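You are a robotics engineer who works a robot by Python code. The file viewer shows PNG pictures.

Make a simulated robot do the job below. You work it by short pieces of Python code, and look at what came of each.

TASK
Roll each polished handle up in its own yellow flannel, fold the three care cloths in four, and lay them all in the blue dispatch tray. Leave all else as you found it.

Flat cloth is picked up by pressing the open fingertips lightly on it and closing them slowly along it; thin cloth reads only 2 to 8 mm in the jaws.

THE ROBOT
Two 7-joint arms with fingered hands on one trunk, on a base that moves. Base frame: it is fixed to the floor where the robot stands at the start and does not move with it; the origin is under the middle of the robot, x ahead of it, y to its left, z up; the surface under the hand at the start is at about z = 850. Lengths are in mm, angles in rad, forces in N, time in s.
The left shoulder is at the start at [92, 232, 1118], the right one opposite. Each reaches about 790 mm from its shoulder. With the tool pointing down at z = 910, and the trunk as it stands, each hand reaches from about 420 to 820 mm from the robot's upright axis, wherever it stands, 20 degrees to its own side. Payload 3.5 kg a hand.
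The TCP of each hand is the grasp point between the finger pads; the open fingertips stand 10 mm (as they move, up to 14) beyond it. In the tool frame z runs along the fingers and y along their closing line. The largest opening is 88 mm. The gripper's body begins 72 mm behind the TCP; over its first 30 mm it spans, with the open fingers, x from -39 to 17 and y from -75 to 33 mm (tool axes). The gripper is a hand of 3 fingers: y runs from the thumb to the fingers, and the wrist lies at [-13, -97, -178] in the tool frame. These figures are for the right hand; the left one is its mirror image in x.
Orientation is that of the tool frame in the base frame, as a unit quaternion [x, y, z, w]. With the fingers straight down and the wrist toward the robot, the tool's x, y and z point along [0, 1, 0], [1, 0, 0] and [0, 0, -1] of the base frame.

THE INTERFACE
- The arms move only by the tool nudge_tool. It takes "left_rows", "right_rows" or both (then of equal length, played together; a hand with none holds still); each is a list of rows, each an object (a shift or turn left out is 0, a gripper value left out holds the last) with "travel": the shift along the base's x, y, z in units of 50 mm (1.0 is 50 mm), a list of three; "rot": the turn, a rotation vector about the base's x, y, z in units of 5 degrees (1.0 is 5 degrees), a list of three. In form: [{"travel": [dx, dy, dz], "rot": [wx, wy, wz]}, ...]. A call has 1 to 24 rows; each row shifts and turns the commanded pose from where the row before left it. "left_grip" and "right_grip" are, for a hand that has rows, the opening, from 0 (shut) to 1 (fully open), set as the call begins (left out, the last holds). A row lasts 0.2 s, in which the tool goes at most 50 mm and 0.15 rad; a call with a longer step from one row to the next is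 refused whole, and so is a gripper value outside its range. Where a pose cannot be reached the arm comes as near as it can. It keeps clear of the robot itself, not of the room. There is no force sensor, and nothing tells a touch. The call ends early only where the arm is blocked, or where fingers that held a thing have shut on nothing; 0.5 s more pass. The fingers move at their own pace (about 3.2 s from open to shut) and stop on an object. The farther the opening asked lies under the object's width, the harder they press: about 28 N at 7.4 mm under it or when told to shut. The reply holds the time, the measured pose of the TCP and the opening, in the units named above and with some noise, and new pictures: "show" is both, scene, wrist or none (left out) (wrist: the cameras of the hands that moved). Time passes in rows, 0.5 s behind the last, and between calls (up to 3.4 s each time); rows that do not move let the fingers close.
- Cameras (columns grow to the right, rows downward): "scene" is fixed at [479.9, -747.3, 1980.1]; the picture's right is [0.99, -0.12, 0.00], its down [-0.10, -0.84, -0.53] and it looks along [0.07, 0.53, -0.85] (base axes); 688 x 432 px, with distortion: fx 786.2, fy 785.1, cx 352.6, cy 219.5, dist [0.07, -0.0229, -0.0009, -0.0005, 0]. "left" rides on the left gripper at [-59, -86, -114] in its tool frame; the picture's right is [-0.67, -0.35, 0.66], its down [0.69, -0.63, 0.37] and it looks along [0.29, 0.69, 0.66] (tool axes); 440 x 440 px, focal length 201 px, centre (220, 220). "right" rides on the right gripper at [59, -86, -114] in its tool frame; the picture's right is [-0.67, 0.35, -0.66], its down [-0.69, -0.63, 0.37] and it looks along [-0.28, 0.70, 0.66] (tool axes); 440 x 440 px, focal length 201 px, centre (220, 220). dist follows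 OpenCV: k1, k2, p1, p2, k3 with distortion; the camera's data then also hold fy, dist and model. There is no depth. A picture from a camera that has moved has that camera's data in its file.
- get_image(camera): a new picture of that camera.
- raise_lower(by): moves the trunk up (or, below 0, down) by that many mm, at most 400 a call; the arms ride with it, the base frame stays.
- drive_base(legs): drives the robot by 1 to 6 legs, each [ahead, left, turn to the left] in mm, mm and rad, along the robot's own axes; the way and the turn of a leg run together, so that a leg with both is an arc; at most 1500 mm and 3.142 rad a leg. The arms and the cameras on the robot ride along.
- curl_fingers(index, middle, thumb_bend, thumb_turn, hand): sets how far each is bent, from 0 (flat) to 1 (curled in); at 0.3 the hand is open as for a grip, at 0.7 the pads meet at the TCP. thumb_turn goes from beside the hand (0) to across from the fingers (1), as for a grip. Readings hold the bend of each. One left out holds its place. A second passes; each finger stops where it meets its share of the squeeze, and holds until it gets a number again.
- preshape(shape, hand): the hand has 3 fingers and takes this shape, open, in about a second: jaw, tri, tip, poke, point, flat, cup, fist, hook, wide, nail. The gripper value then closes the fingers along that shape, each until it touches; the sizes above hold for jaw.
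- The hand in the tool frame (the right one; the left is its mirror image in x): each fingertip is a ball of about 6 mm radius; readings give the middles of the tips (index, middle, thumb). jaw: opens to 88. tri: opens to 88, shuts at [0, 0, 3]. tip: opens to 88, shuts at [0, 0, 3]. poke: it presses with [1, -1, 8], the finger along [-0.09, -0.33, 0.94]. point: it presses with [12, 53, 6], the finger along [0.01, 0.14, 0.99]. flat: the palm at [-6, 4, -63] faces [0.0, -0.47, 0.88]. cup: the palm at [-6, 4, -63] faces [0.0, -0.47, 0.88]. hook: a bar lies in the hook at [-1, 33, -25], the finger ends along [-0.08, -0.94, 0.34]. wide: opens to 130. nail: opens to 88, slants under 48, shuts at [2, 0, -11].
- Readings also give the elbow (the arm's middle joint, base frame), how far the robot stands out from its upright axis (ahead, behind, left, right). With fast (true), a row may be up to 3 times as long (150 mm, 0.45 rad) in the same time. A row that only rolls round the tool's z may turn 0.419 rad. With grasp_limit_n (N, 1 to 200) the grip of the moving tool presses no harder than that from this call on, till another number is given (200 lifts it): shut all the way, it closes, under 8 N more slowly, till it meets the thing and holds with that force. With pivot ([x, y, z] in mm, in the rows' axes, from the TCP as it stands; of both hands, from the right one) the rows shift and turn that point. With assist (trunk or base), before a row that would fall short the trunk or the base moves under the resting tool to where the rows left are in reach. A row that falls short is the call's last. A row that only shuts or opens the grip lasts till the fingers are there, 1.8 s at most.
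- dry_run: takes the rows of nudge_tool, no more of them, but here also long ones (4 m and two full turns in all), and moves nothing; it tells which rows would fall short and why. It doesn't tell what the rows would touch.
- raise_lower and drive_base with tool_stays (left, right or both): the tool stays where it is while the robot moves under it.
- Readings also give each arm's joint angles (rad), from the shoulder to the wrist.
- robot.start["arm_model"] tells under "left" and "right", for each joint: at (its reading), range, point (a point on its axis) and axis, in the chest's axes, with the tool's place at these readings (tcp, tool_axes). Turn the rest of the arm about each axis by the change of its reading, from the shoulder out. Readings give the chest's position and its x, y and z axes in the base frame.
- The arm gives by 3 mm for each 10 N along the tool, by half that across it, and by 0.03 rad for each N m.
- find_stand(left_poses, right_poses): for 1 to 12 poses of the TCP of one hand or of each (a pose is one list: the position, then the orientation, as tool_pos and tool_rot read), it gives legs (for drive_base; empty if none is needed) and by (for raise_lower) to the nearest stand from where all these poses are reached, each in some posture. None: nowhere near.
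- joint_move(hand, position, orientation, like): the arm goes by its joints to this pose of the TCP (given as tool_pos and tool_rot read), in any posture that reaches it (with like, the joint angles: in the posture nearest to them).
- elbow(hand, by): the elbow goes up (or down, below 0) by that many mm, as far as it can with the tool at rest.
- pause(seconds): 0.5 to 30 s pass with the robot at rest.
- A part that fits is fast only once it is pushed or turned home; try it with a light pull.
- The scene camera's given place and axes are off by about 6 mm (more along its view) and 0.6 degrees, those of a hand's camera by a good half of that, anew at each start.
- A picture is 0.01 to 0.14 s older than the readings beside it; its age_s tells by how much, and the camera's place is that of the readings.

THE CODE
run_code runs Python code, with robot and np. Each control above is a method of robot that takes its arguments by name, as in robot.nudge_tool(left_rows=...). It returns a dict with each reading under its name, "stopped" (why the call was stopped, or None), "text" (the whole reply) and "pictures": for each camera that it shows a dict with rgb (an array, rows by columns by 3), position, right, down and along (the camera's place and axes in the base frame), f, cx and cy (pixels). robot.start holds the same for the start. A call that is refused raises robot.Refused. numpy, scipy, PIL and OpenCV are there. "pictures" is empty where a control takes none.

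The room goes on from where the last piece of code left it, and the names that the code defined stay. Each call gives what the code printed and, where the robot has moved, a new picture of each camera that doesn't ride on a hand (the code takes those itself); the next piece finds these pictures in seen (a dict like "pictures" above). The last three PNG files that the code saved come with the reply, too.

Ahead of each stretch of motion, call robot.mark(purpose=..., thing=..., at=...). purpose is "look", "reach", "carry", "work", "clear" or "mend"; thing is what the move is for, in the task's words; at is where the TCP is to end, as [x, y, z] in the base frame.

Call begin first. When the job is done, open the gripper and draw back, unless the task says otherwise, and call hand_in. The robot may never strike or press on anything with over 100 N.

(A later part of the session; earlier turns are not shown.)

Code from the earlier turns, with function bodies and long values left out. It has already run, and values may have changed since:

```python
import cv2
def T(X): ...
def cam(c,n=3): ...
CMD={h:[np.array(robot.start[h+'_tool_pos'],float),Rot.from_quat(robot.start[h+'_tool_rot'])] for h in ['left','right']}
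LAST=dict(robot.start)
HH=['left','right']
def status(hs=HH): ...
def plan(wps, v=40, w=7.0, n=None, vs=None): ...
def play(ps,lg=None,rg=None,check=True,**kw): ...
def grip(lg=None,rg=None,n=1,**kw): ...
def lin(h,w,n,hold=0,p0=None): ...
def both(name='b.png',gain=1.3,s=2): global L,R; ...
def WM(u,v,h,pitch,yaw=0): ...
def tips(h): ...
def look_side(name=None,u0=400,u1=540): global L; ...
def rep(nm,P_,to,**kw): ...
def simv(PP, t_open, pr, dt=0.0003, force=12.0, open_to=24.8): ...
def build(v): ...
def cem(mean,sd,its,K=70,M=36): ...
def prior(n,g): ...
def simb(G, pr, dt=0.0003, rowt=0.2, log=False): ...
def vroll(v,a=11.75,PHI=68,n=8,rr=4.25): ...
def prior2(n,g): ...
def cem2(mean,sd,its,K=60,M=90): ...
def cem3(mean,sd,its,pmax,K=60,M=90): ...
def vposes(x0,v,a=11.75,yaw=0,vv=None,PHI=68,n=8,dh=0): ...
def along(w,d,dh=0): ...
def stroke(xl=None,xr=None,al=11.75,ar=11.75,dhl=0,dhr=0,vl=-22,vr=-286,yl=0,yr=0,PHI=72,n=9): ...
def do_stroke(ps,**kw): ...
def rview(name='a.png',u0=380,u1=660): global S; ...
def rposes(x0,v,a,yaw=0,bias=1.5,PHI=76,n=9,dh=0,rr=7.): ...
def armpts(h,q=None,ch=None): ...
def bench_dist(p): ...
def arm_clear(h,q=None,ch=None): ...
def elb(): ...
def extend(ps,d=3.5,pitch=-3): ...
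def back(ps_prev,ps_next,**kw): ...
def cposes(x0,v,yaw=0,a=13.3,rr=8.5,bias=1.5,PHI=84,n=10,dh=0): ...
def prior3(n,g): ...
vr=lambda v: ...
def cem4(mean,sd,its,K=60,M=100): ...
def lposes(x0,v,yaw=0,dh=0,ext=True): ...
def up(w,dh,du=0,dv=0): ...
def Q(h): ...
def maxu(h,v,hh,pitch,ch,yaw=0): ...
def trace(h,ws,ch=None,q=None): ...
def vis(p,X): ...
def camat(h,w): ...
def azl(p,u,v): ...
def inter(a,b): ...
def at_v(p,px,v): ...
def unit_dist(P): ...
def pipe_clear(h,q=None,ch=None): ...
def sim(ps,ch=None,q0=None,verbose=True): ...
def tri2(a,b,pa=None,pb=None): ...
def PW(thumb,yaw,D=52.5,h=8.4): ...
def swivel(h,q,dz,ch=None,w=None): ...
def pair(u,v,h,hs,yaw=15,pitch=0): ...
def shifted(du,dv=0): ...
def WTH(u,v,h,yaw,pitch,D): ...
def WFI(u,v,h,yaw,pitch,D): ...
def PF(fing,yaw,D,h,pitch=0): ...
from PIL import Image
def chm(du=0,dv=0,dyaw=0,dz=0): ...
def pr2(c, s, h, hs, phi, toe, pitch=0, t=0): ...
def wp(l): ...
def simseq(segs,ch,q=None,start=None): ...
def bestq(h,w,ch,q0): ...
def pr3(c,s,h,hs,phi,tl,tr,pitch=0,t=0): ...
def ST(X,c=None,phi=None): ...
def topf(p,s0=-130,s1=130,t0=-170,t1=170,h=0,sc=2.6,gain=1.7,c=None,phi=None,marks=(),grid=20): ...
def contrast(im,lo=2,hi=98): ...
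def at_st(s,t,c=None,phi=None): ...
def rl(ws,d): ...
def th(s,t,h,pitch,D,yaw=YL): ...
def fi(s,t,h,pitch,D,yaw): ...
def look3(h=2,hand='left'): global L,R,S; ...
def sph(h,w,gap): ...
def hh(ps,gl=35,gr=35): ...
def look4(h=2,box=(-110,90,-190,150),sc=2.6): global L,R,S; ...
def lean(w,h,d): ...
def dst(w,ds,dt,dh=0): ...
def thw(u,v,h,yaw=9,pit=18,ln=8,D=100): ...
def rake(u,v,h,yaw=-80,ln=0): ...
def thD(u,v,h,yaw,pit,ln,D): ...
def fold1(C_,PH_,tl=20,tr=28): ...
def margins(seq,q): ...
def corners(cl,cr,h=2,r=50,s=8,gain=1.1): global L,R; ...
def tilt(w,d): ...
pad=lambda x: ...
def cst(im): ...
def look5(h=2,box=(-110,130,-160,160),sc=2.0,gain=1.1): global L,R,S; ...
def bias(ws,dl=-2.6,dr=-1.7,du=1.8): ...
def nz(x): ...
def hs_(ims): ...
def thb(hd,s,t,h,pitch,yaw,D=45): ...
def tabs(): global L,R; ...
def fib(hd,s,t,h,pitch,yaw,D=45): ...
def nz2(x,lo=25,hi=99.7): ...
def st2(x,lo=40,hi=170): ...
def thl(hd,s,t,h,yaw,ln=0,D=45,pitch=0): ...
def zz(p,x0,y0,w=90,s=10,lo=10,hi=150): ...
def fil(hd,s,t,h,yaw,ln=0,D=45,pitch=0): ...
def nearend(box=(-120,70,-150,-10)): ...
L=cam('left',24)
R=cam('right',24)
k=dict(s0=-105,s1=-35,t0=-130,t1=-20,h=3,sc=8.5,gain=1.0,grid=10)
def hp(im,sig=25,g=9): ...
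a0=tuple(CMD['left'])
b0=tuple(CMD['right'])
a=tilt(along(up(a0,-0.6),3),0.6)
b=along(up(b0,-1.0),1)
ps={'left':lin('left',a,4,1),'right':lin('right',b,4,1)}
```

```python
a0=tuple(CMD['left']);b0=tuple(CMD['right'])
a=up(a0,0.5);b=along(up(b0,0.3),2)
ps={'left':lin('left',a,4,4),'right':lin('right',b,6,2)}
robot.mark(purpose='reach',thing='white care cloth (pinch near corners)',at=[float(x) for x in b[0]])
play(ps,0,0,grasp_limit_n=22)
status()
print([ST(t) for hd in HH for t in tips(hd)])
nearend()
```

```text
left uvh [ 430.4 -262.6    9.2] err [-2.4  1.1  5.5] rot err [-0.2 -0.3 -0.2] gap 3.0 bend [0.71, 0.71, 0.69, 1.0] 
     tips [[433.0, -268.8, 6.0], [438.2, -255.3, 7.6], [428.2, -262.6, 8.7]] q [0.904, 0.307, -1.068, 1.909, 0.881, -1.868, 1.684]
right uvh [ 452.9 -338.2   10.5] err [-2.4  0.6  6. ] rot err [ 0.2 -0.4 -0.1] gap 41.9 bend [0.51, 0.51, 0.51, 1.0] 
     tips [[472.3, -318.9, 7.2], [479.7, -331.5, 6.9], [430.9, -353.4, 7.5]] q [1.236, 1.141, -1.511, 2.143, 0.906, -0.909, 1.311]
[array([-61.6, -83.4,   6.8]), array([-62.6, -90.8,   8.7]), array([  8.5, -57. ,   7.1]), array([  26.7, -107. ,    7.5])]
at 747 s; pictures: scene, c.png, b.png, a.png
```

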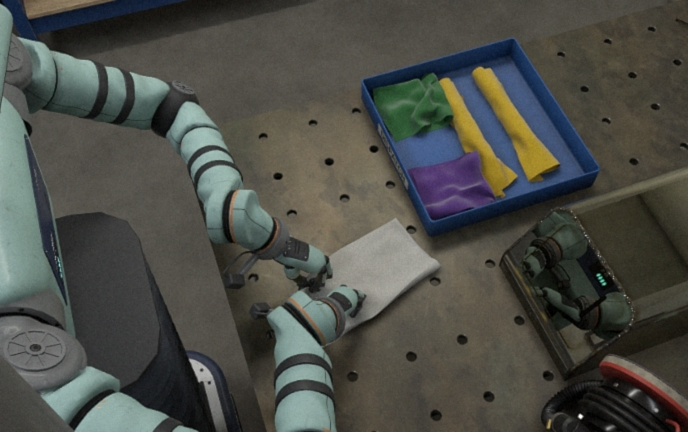

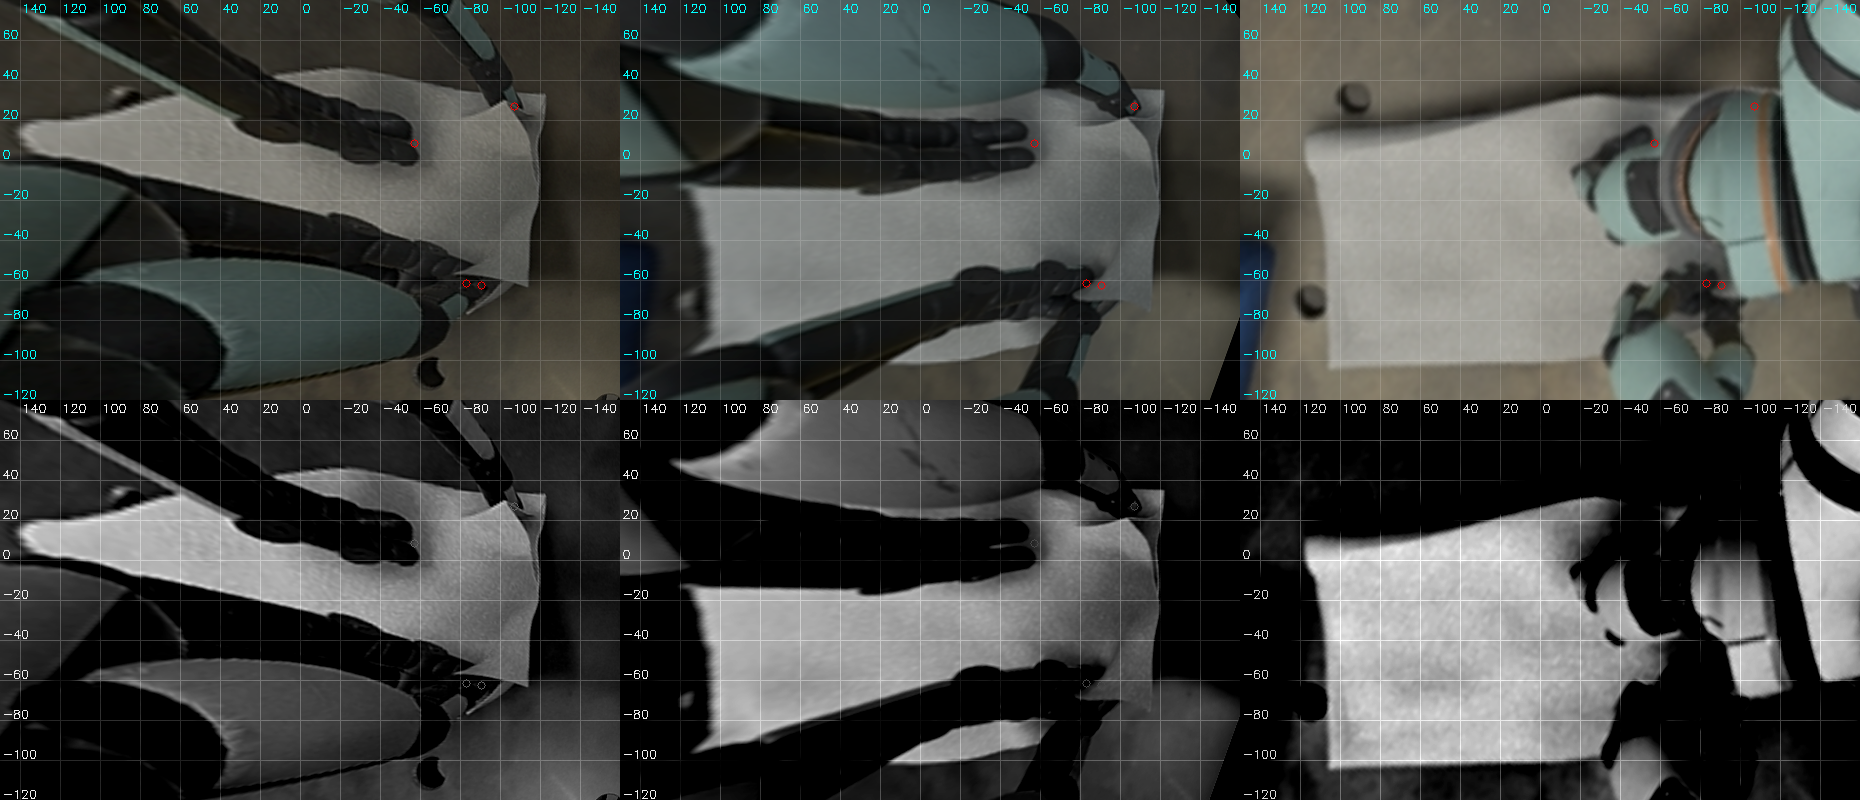

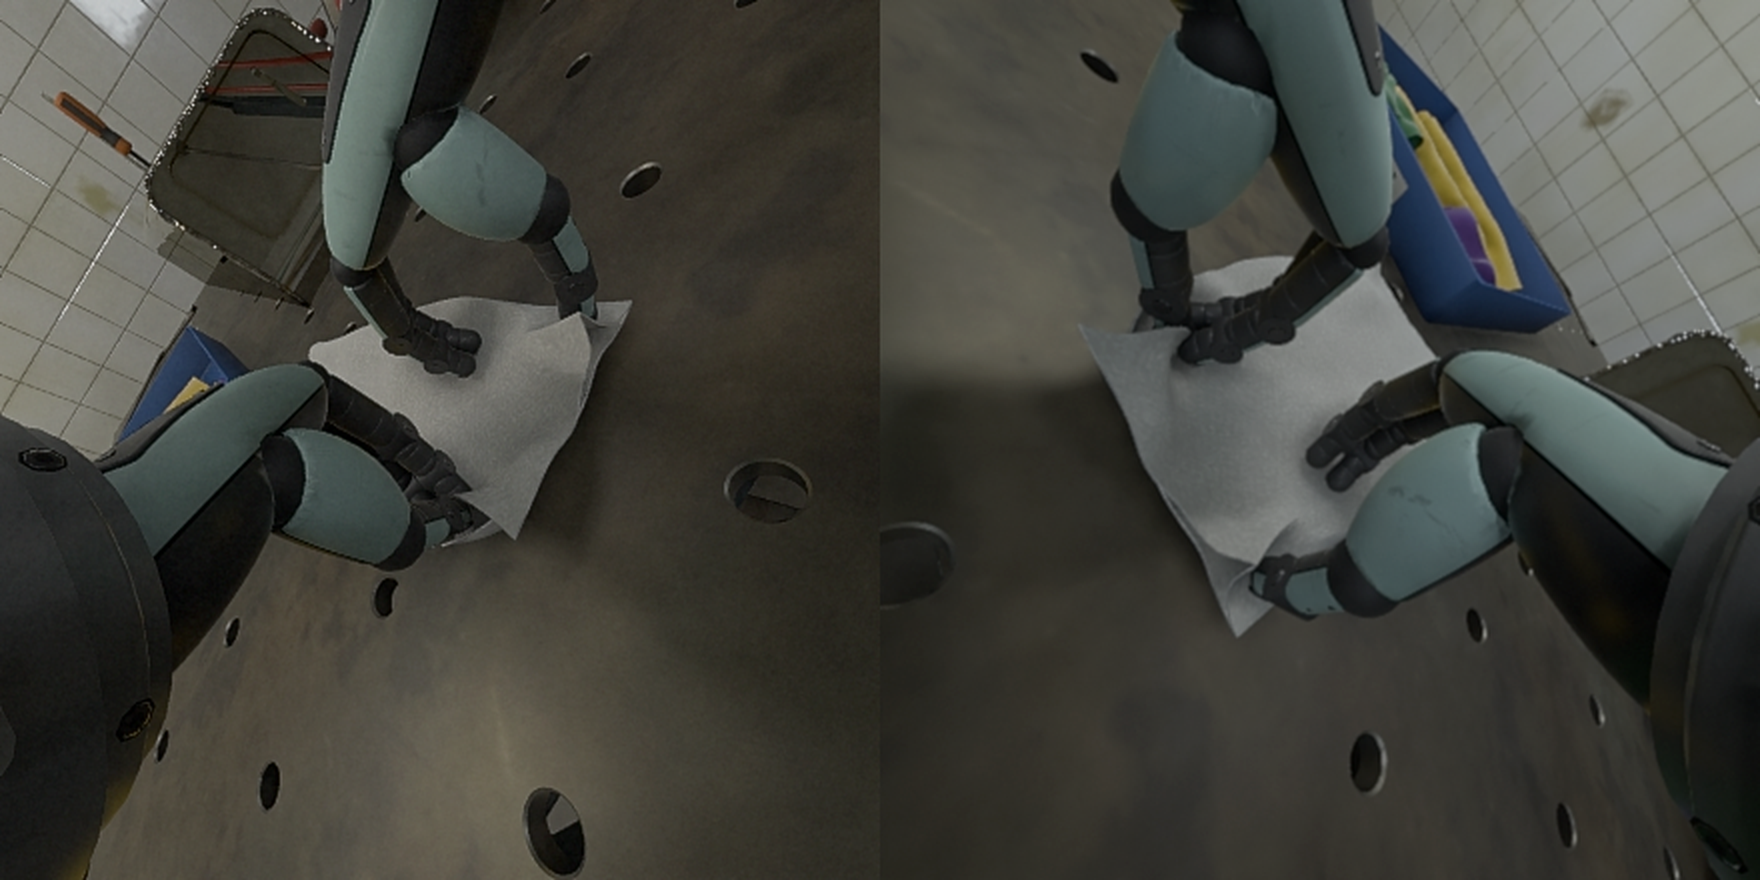

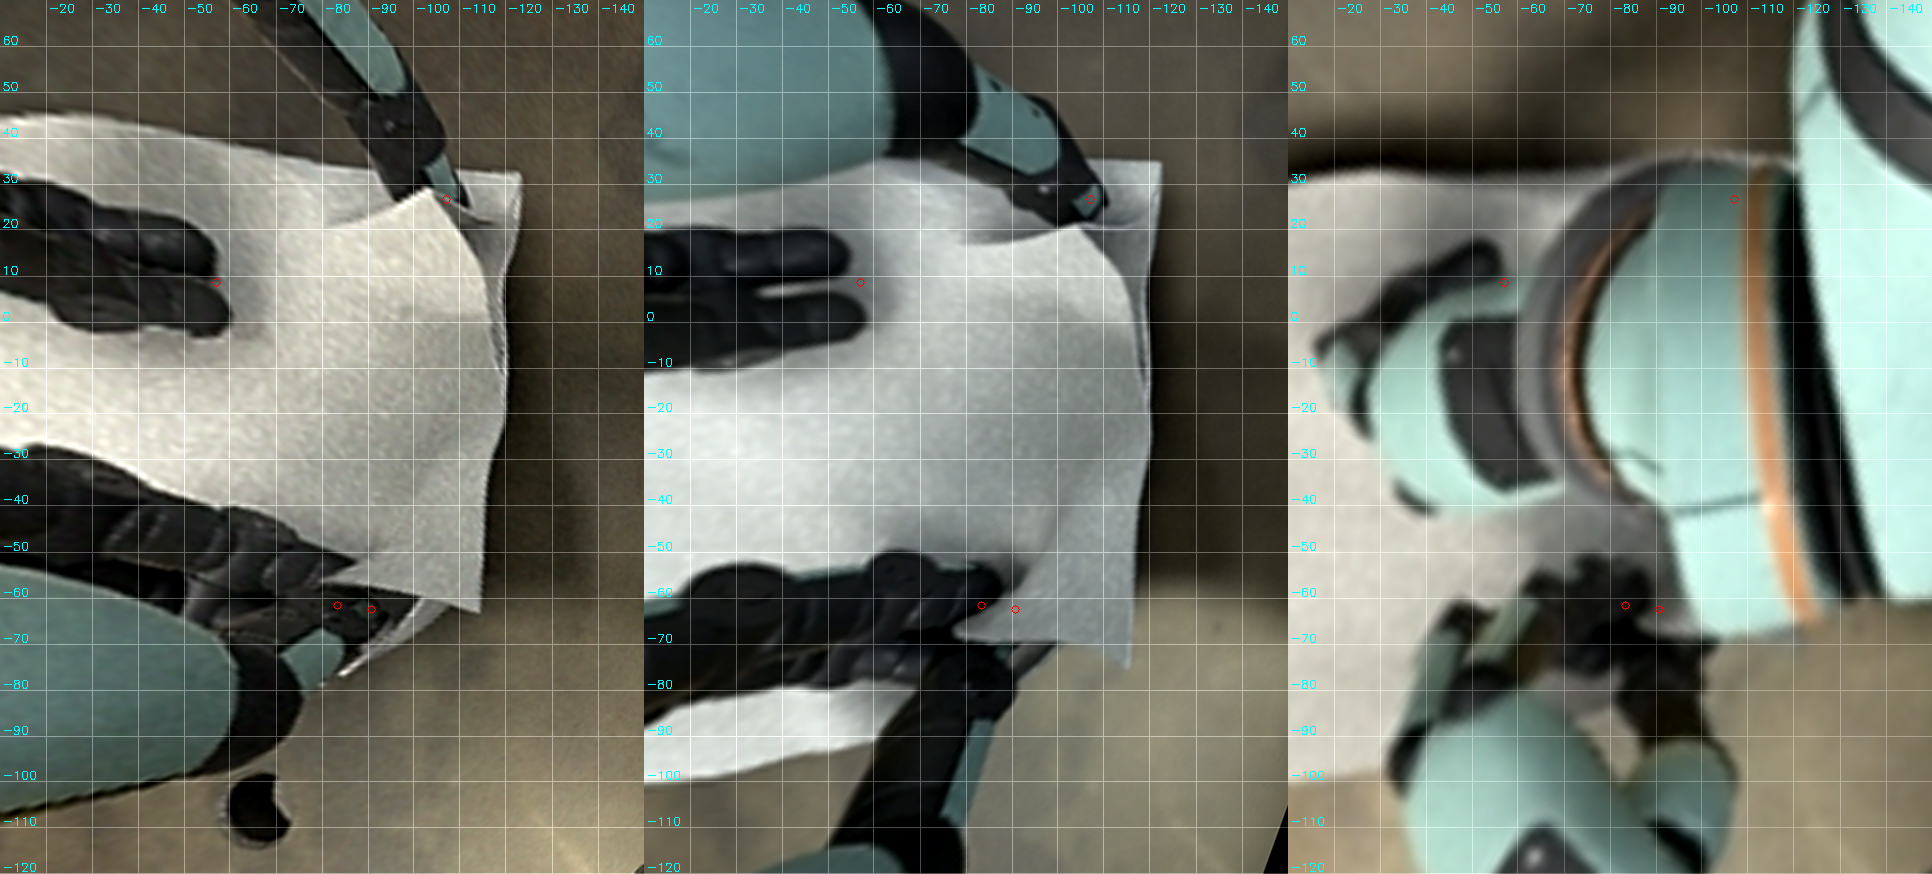

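```python
b0=tuple(CMD['right'])
b=up(b0,1.3)
play({'right':lin('right',b,2,7)},None,0,grasp_limit_n=200)
status()
print([ST(t) for hd in HH for t in tips(hd)])
nearend()
```

```text
left uvh [ 430.5 -262.6    9.2] err [-2.3  1.1  5.5] rot err [-0.2 -0.3 -0.2] gap 3.0 bend [0.71, 0.71, 0.69, 1.0] 
     tips [[433.1, -268.9, 6.0], [438.3, -255.3, 7.6], [428.3, -262.6, 8.7]] q [0.904, 0.307, -1.068, 1.909, 0.881, -1.868, 1.684]
right uvh [ 453.1 -338.7   10.4] err [-2.2  0.1  4.6] rot err [ 0.2 -0.2 -0.2] gap 43.0 bend [0.51, 0.51, 0.51, 1.0] 
     tips [[472.5, -319.4, 7.0], [480.2, -330.6, 7.4], [429.5, -354.4, 7.7]] q [1.237, 1.143, -1.511, 2.143, 0.909, -0.909, 1.309]
[array([-61.6, -83.3,   6.8]), array([-62.6, -90.7,   8.7]), array([  8.4, -56.6,   7.2]), array([  27.4, -108.5,    7.7])]
at 749 s; pictures: scene, c.png, b.png, a.png
```

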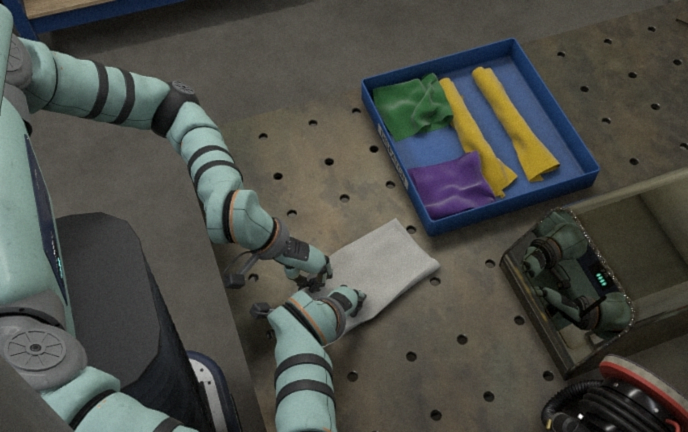

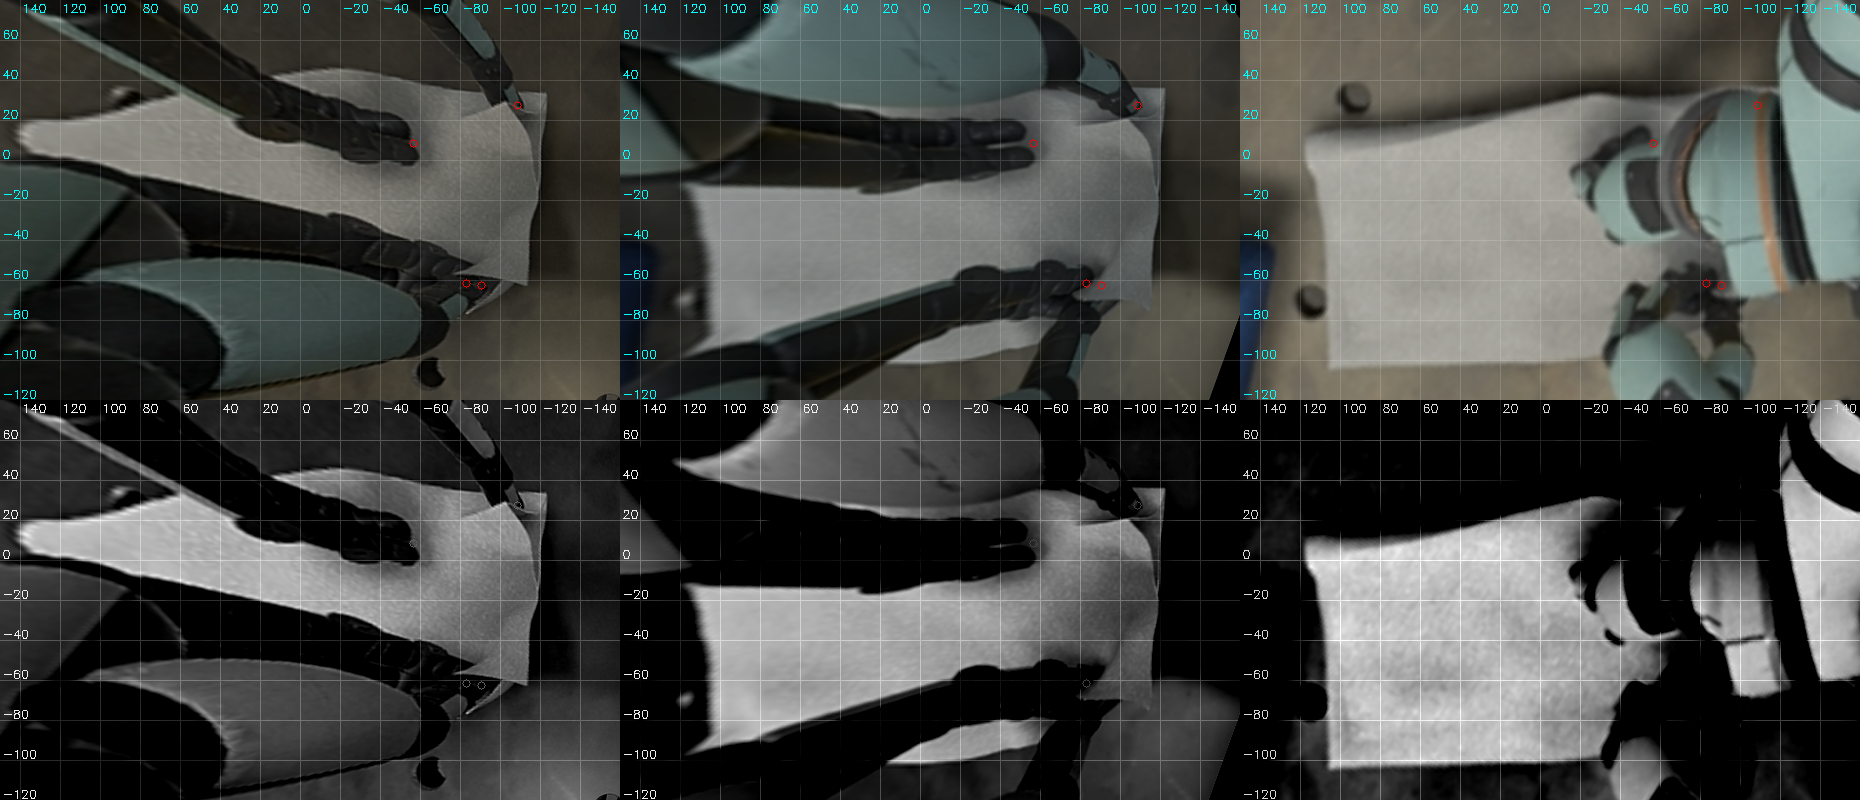

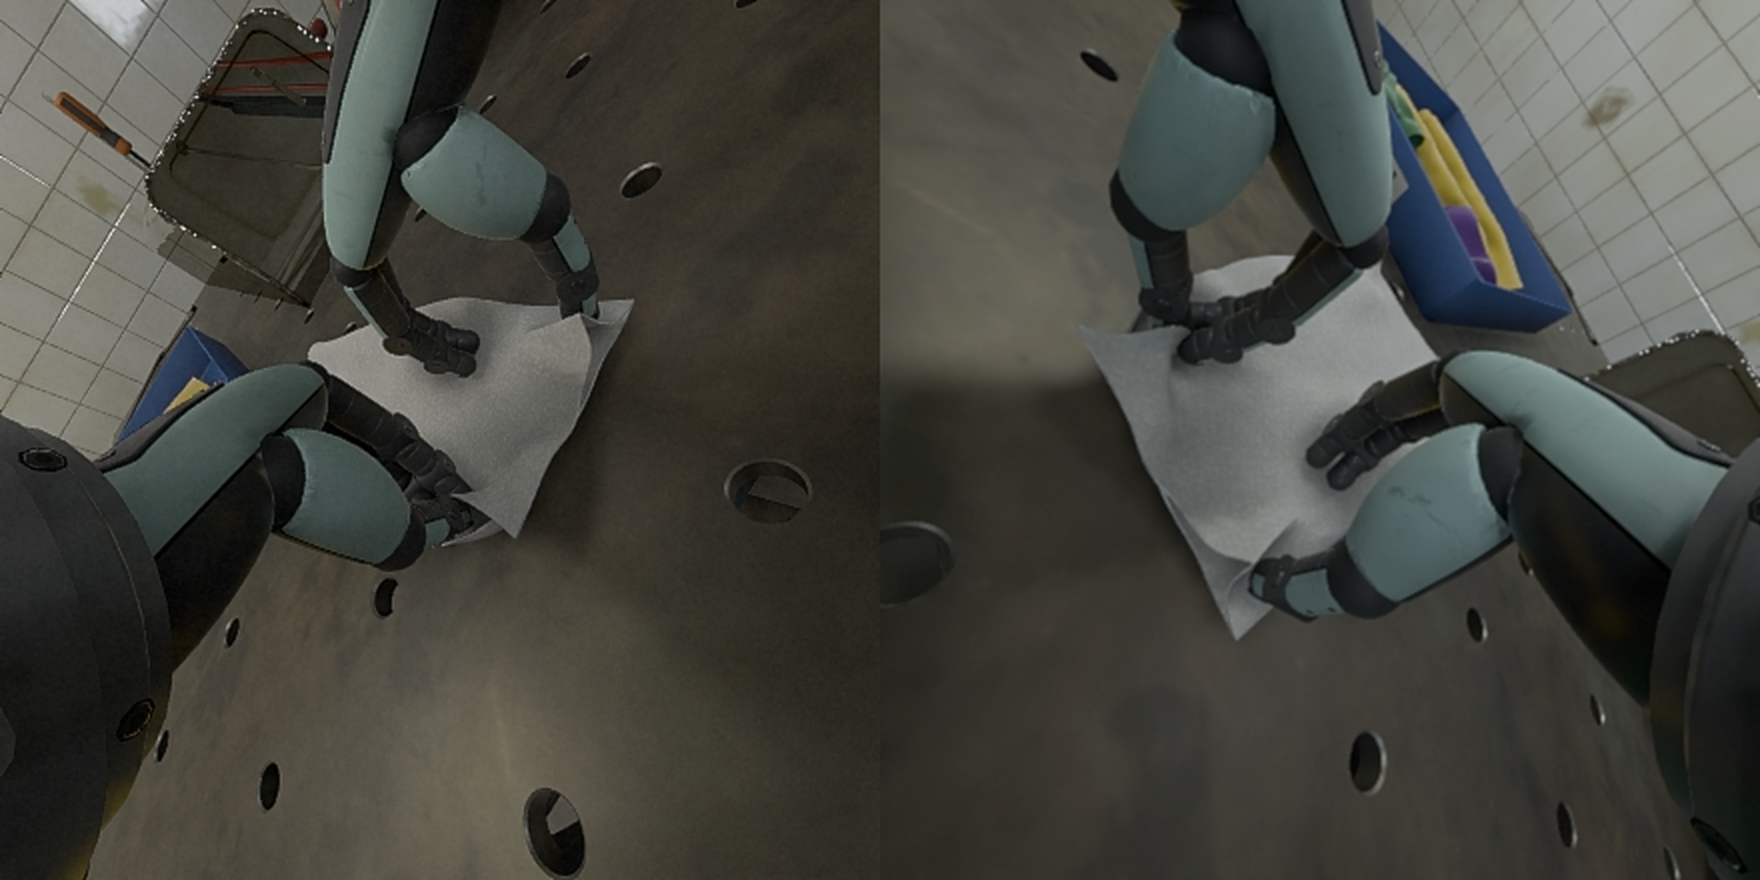

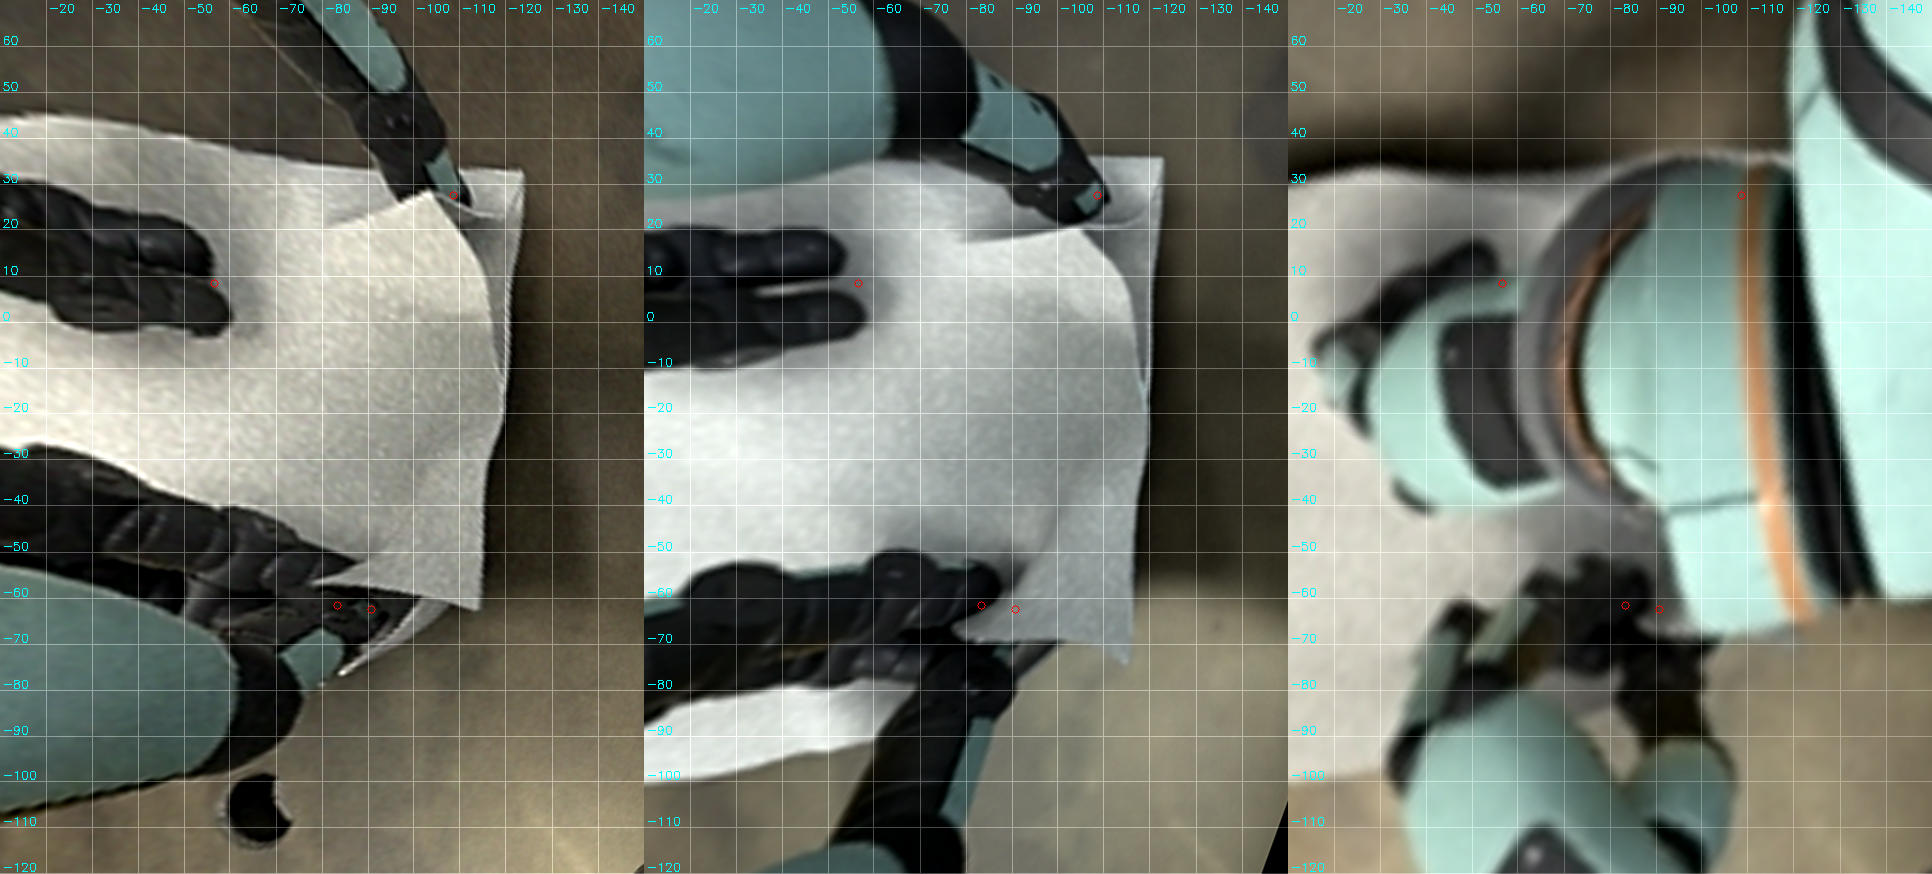

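```python
b0=tuple(CMD['right'])
robot.mark(purpose='mend',thing='white care cloth (restart stalled right pinch)',at=[float(x) for x in b0[0]])
grip(rg=48,n=1)
print(LAST['right_finger_gap'],LAST['right_bend'])
b=along(b0,3)
r=play({'right':lin('right',b,7,2)},None,0)
print(r['text'][:600])
status()
print([ST(t) for hd in HH for t in tips(hd)])
nearend()
```

```text
46.6 [0.49, 0.48, 0.49, 1.0]
time_s: 753.6
left_tool_pos: [477.6, -160.8, 859.7]
left_tool_rot: [0.751, 0.66, -0.005, 0.015]
left_finger_gap: 3.0
left_shape: jaw
left_bend: [0.71, 0.71, 0.69, 1.0]
left_fingertips: [[-4.9, 4.5, 3.4], [9.6, 4.8, 1.4], [-0.8, -2.1, 0.5]]
left_joint angles: [0.904, 0.307, -1.068, 1.909, 0.881, -1.868, 1.684]
left_elbow: [281.0, 132.0, 974.0]
right_tool_pos: [518.3, -227.6, 861.8]
right_tool_rot: [0.371, 0.929, 0.001, -0.016]
right_finger_gap: 0.0
right_shape: jaw
right_bend: [0.71, 0.72, 0.68, 1.0]
right_fingertips: [[4.6, 0.0, 2.8], [-10.6, 0.2, 2.7], [1.4, -10.6, 3.0]]
right_joint angles: [
left uvh [ 430.1 -262.6    9.2] err [-2.7  1.1  5.5] rot err [-0.2 -0.3 -0.2] gap 3.0 bend [0.71, 0.71, 0.69, 1.0] 
     tips [[432.7, -268.9, 6.0], [437.9, -255.3, 7.6], [427.9, -262.7, 8.7]] q [0.904, 0.307, -1.068, 1.909, 0.881, -1.868, 1.684]
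right uvh [ 455.  -336.8   11.3] err [-2.9  0.4  5.5] rot err [ 0.2  0.2 -0.3] gap 0.0 bend [0.71, 0.72, 0.68, 1.0] 
     tips [[452.4, -332.9, 8.6], [461.0, -345.4, 8.3], [445.3, -341.4, 8.5]] q [1.246, 1.136, -1.513, 2.133, 0.929, -0.911, 1.304]
[array([-61.7, -83.7,   6.8]), array([-62.7, -91.1,   8.7]), array([ 18.2, -78.8,   8.5]), array([ 18. , -90.4,   8.5])]
at 754 s; pictures: scene, c.png, b.png, a.png
```

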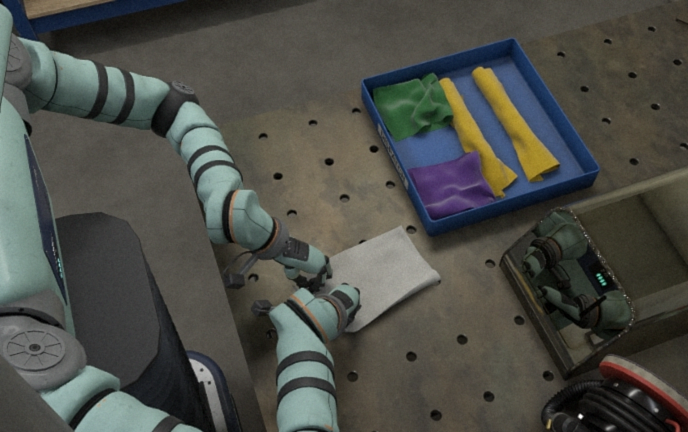

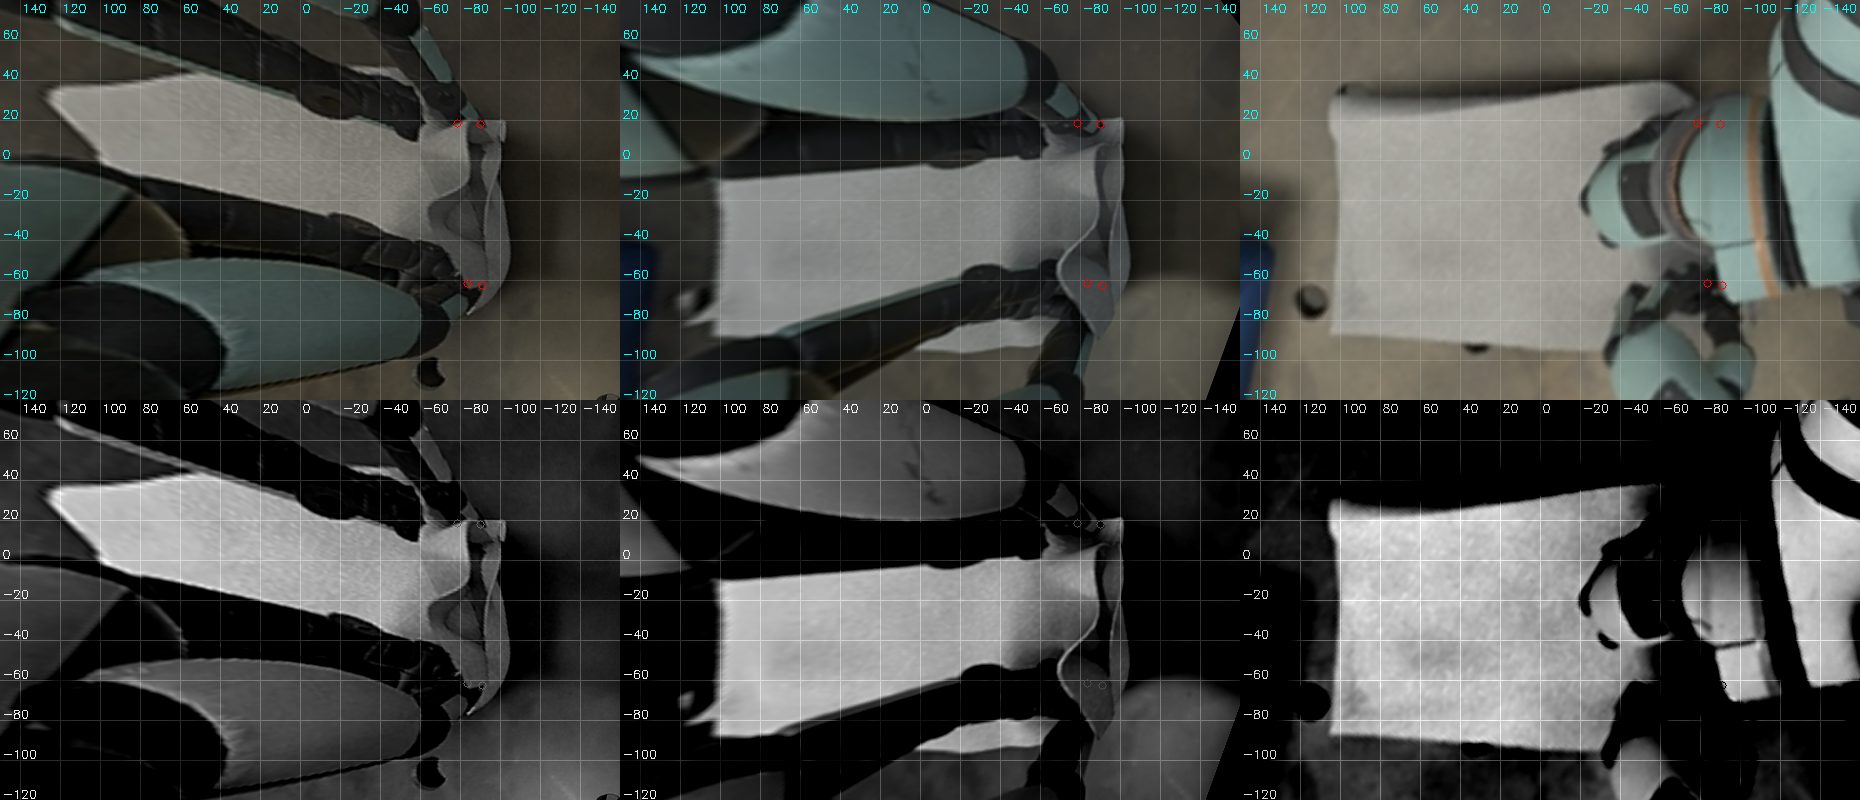

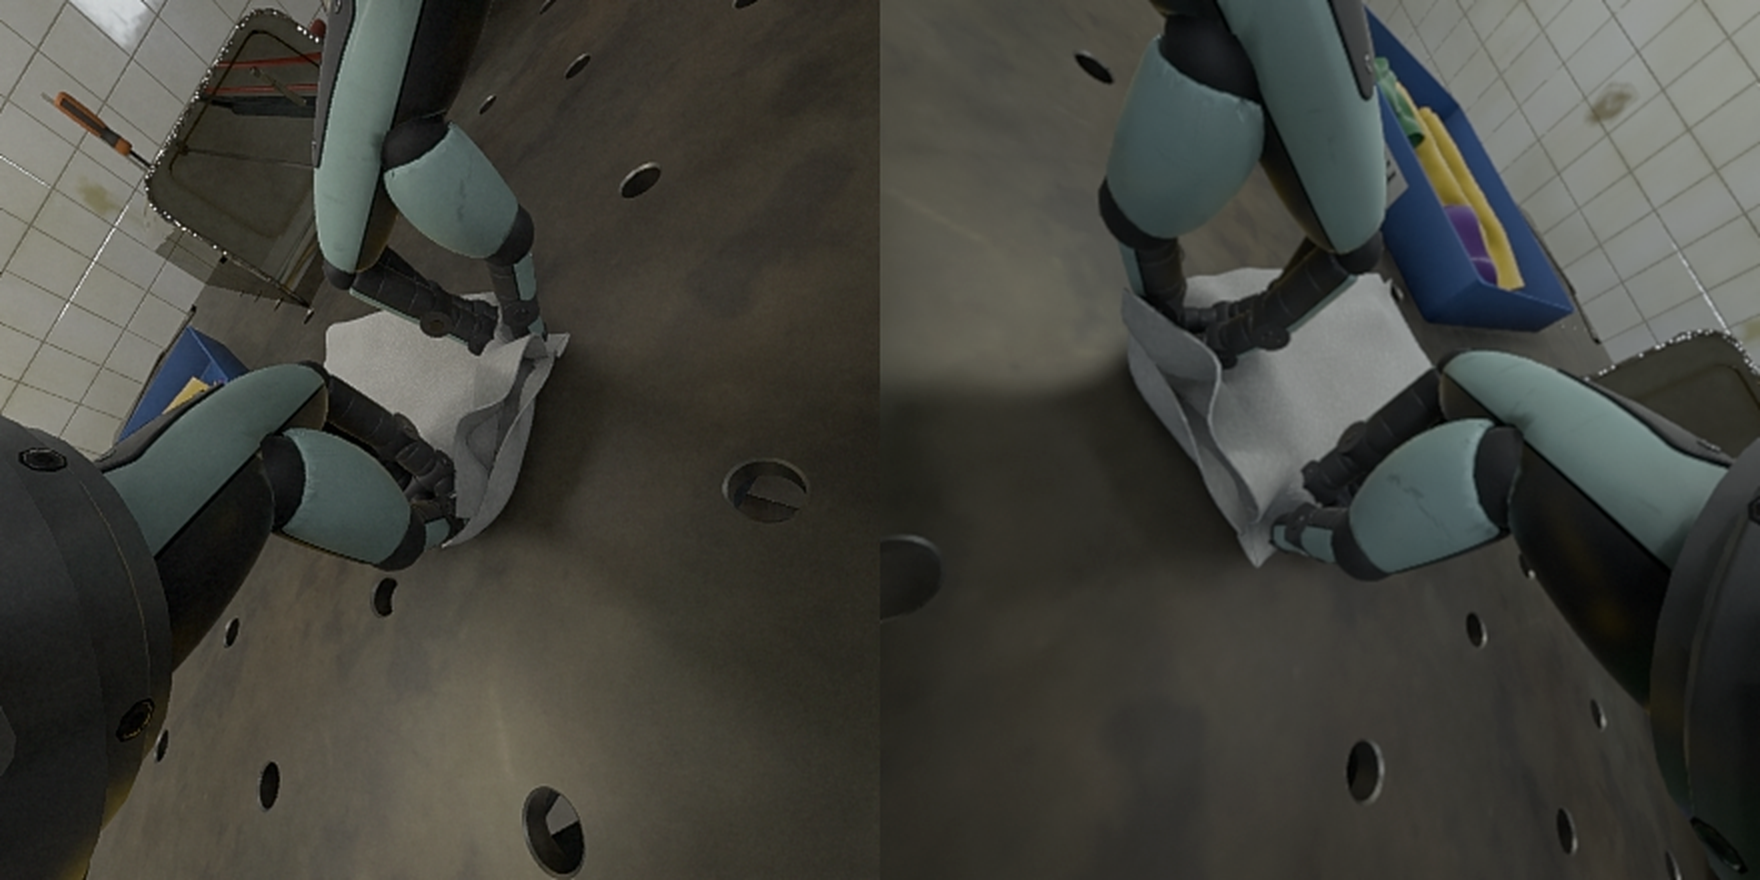

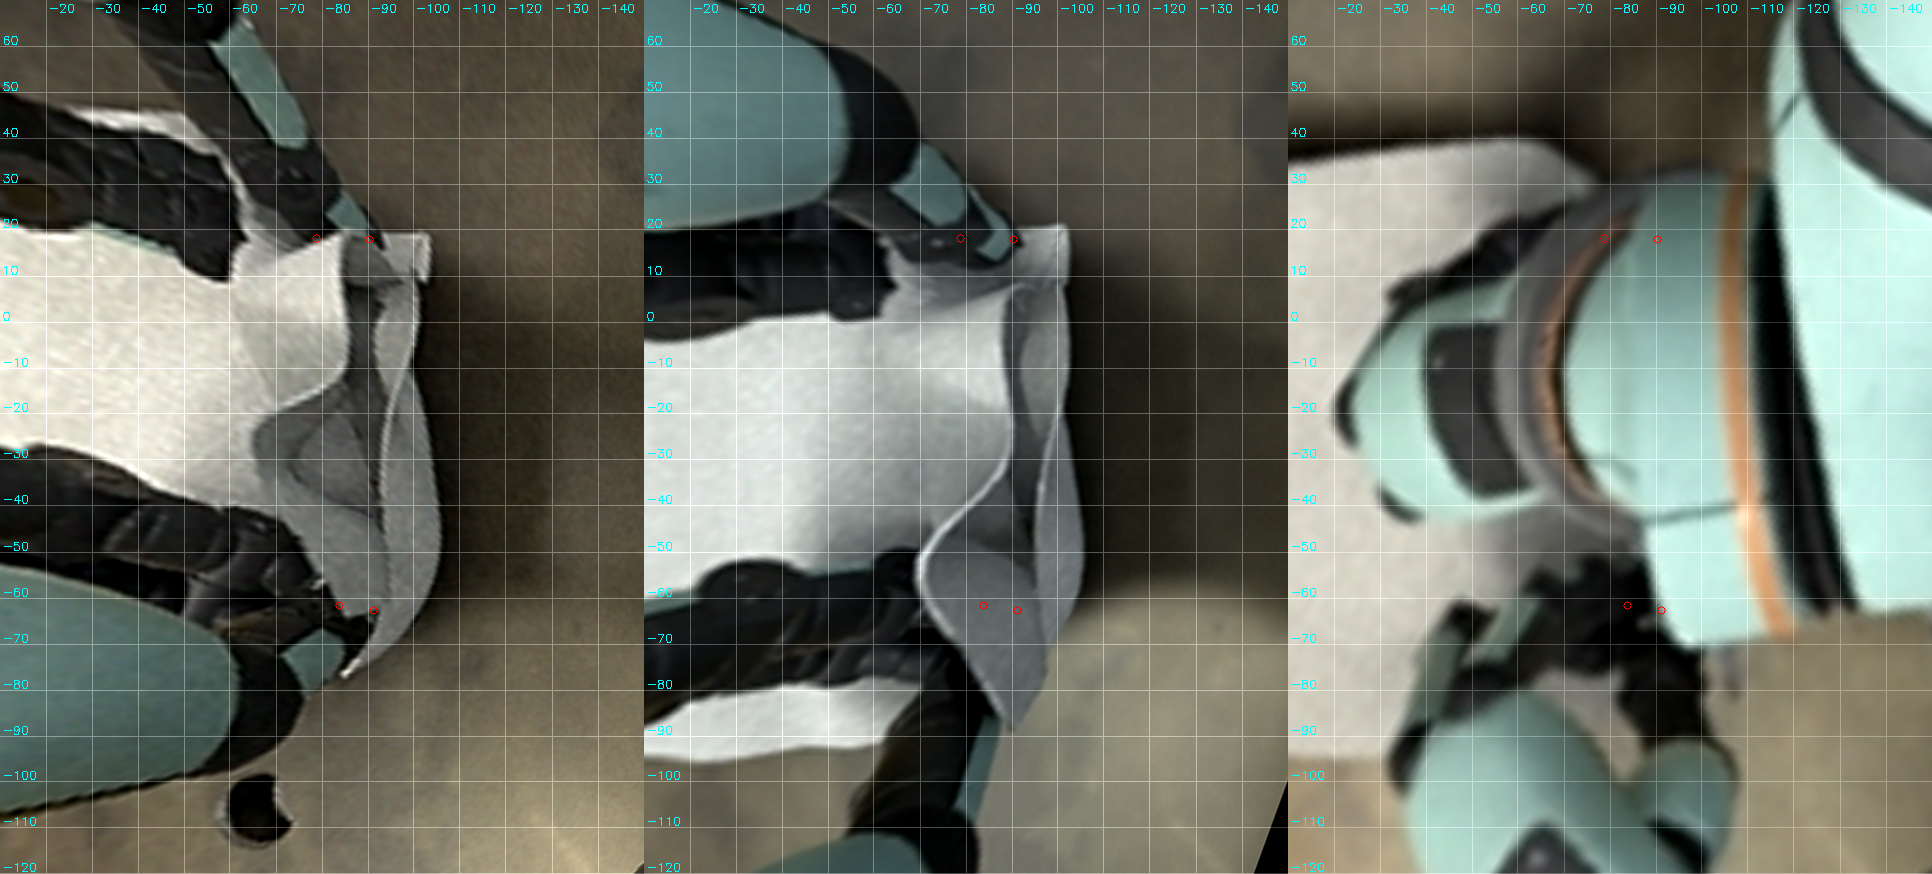

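```python
a0=tuple(CMD['left']);b0=tuple(CMD['right'])
a=dst(a0,-4,14,60);b=dst(b0,4,14,58)
ps=plan({'left':[dst(a0,-1,1,14),a],'right':[dst(b0,1,1,13),b]},vs=[8,16],w=5)
print(hh(ps,5,5));sim(ps)
robot.mark(purpose='work',thing='white care cloth (lift near end for the second fold)',at=[float(x) for x in a[0]])
play(ps)
status()
both('b.png',gain=1.3);S=cam('scene',8)
Image.fromarray(cv2.resize(S['rgb'][170:380,220:500],None,fx=5,fy=5,interpolation=cv2.INTER_CUBIC)).save('a.png')
```

```text
(np.float64(16.2), 0, 0, 0)
left 6 err 0 margin 0.58 bench 125 pipe 579 dq 0.05 q [ 1.    0.32 -0.97  1.93  1.06 -1.99  1.71] elbow [322.  63. 149.]
right 6 err 0 margin 0.38 bench 188 pipe 146 dq 0.06 q [ 1.37  1.18 -1.48  2.13  1.15 -0.92  1.19] elbow [ 291. -654.  333.]
left uvh [ 443.7 -256.2   66.9] err [-2.   0.7  3.2] rot err [-0.  -0.1 -0.2] gap 2.3 bend [0.7, 0.71, 0.7, 1.0] 
     tips [[446.2, -262.4, 63.7], [450.2, -250.0, 64.6], [441.4, -256.2, 66.4]] q [0.974, 0.307, -0.944, 1.967, 1.072, -2.044, 1.719]
right uvh [ 469.5 -336.8   65.8] err [-2.9  1.4  2. ] rot err [ 0.3  0.1 -0.3] gap 0.0 bend [0.71, 0.72, 0.69, 1.0] 
     tips [[467.2, -331.0, 63.6], [473.8, -345.7, 62.8], [462.6, -339.9, 62.9]] q [1.403, 1.196, -1.517, 2.162, 1.129, -0.922, 1.243]
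at 756 s; pictures: scene, b.png, a.png
```

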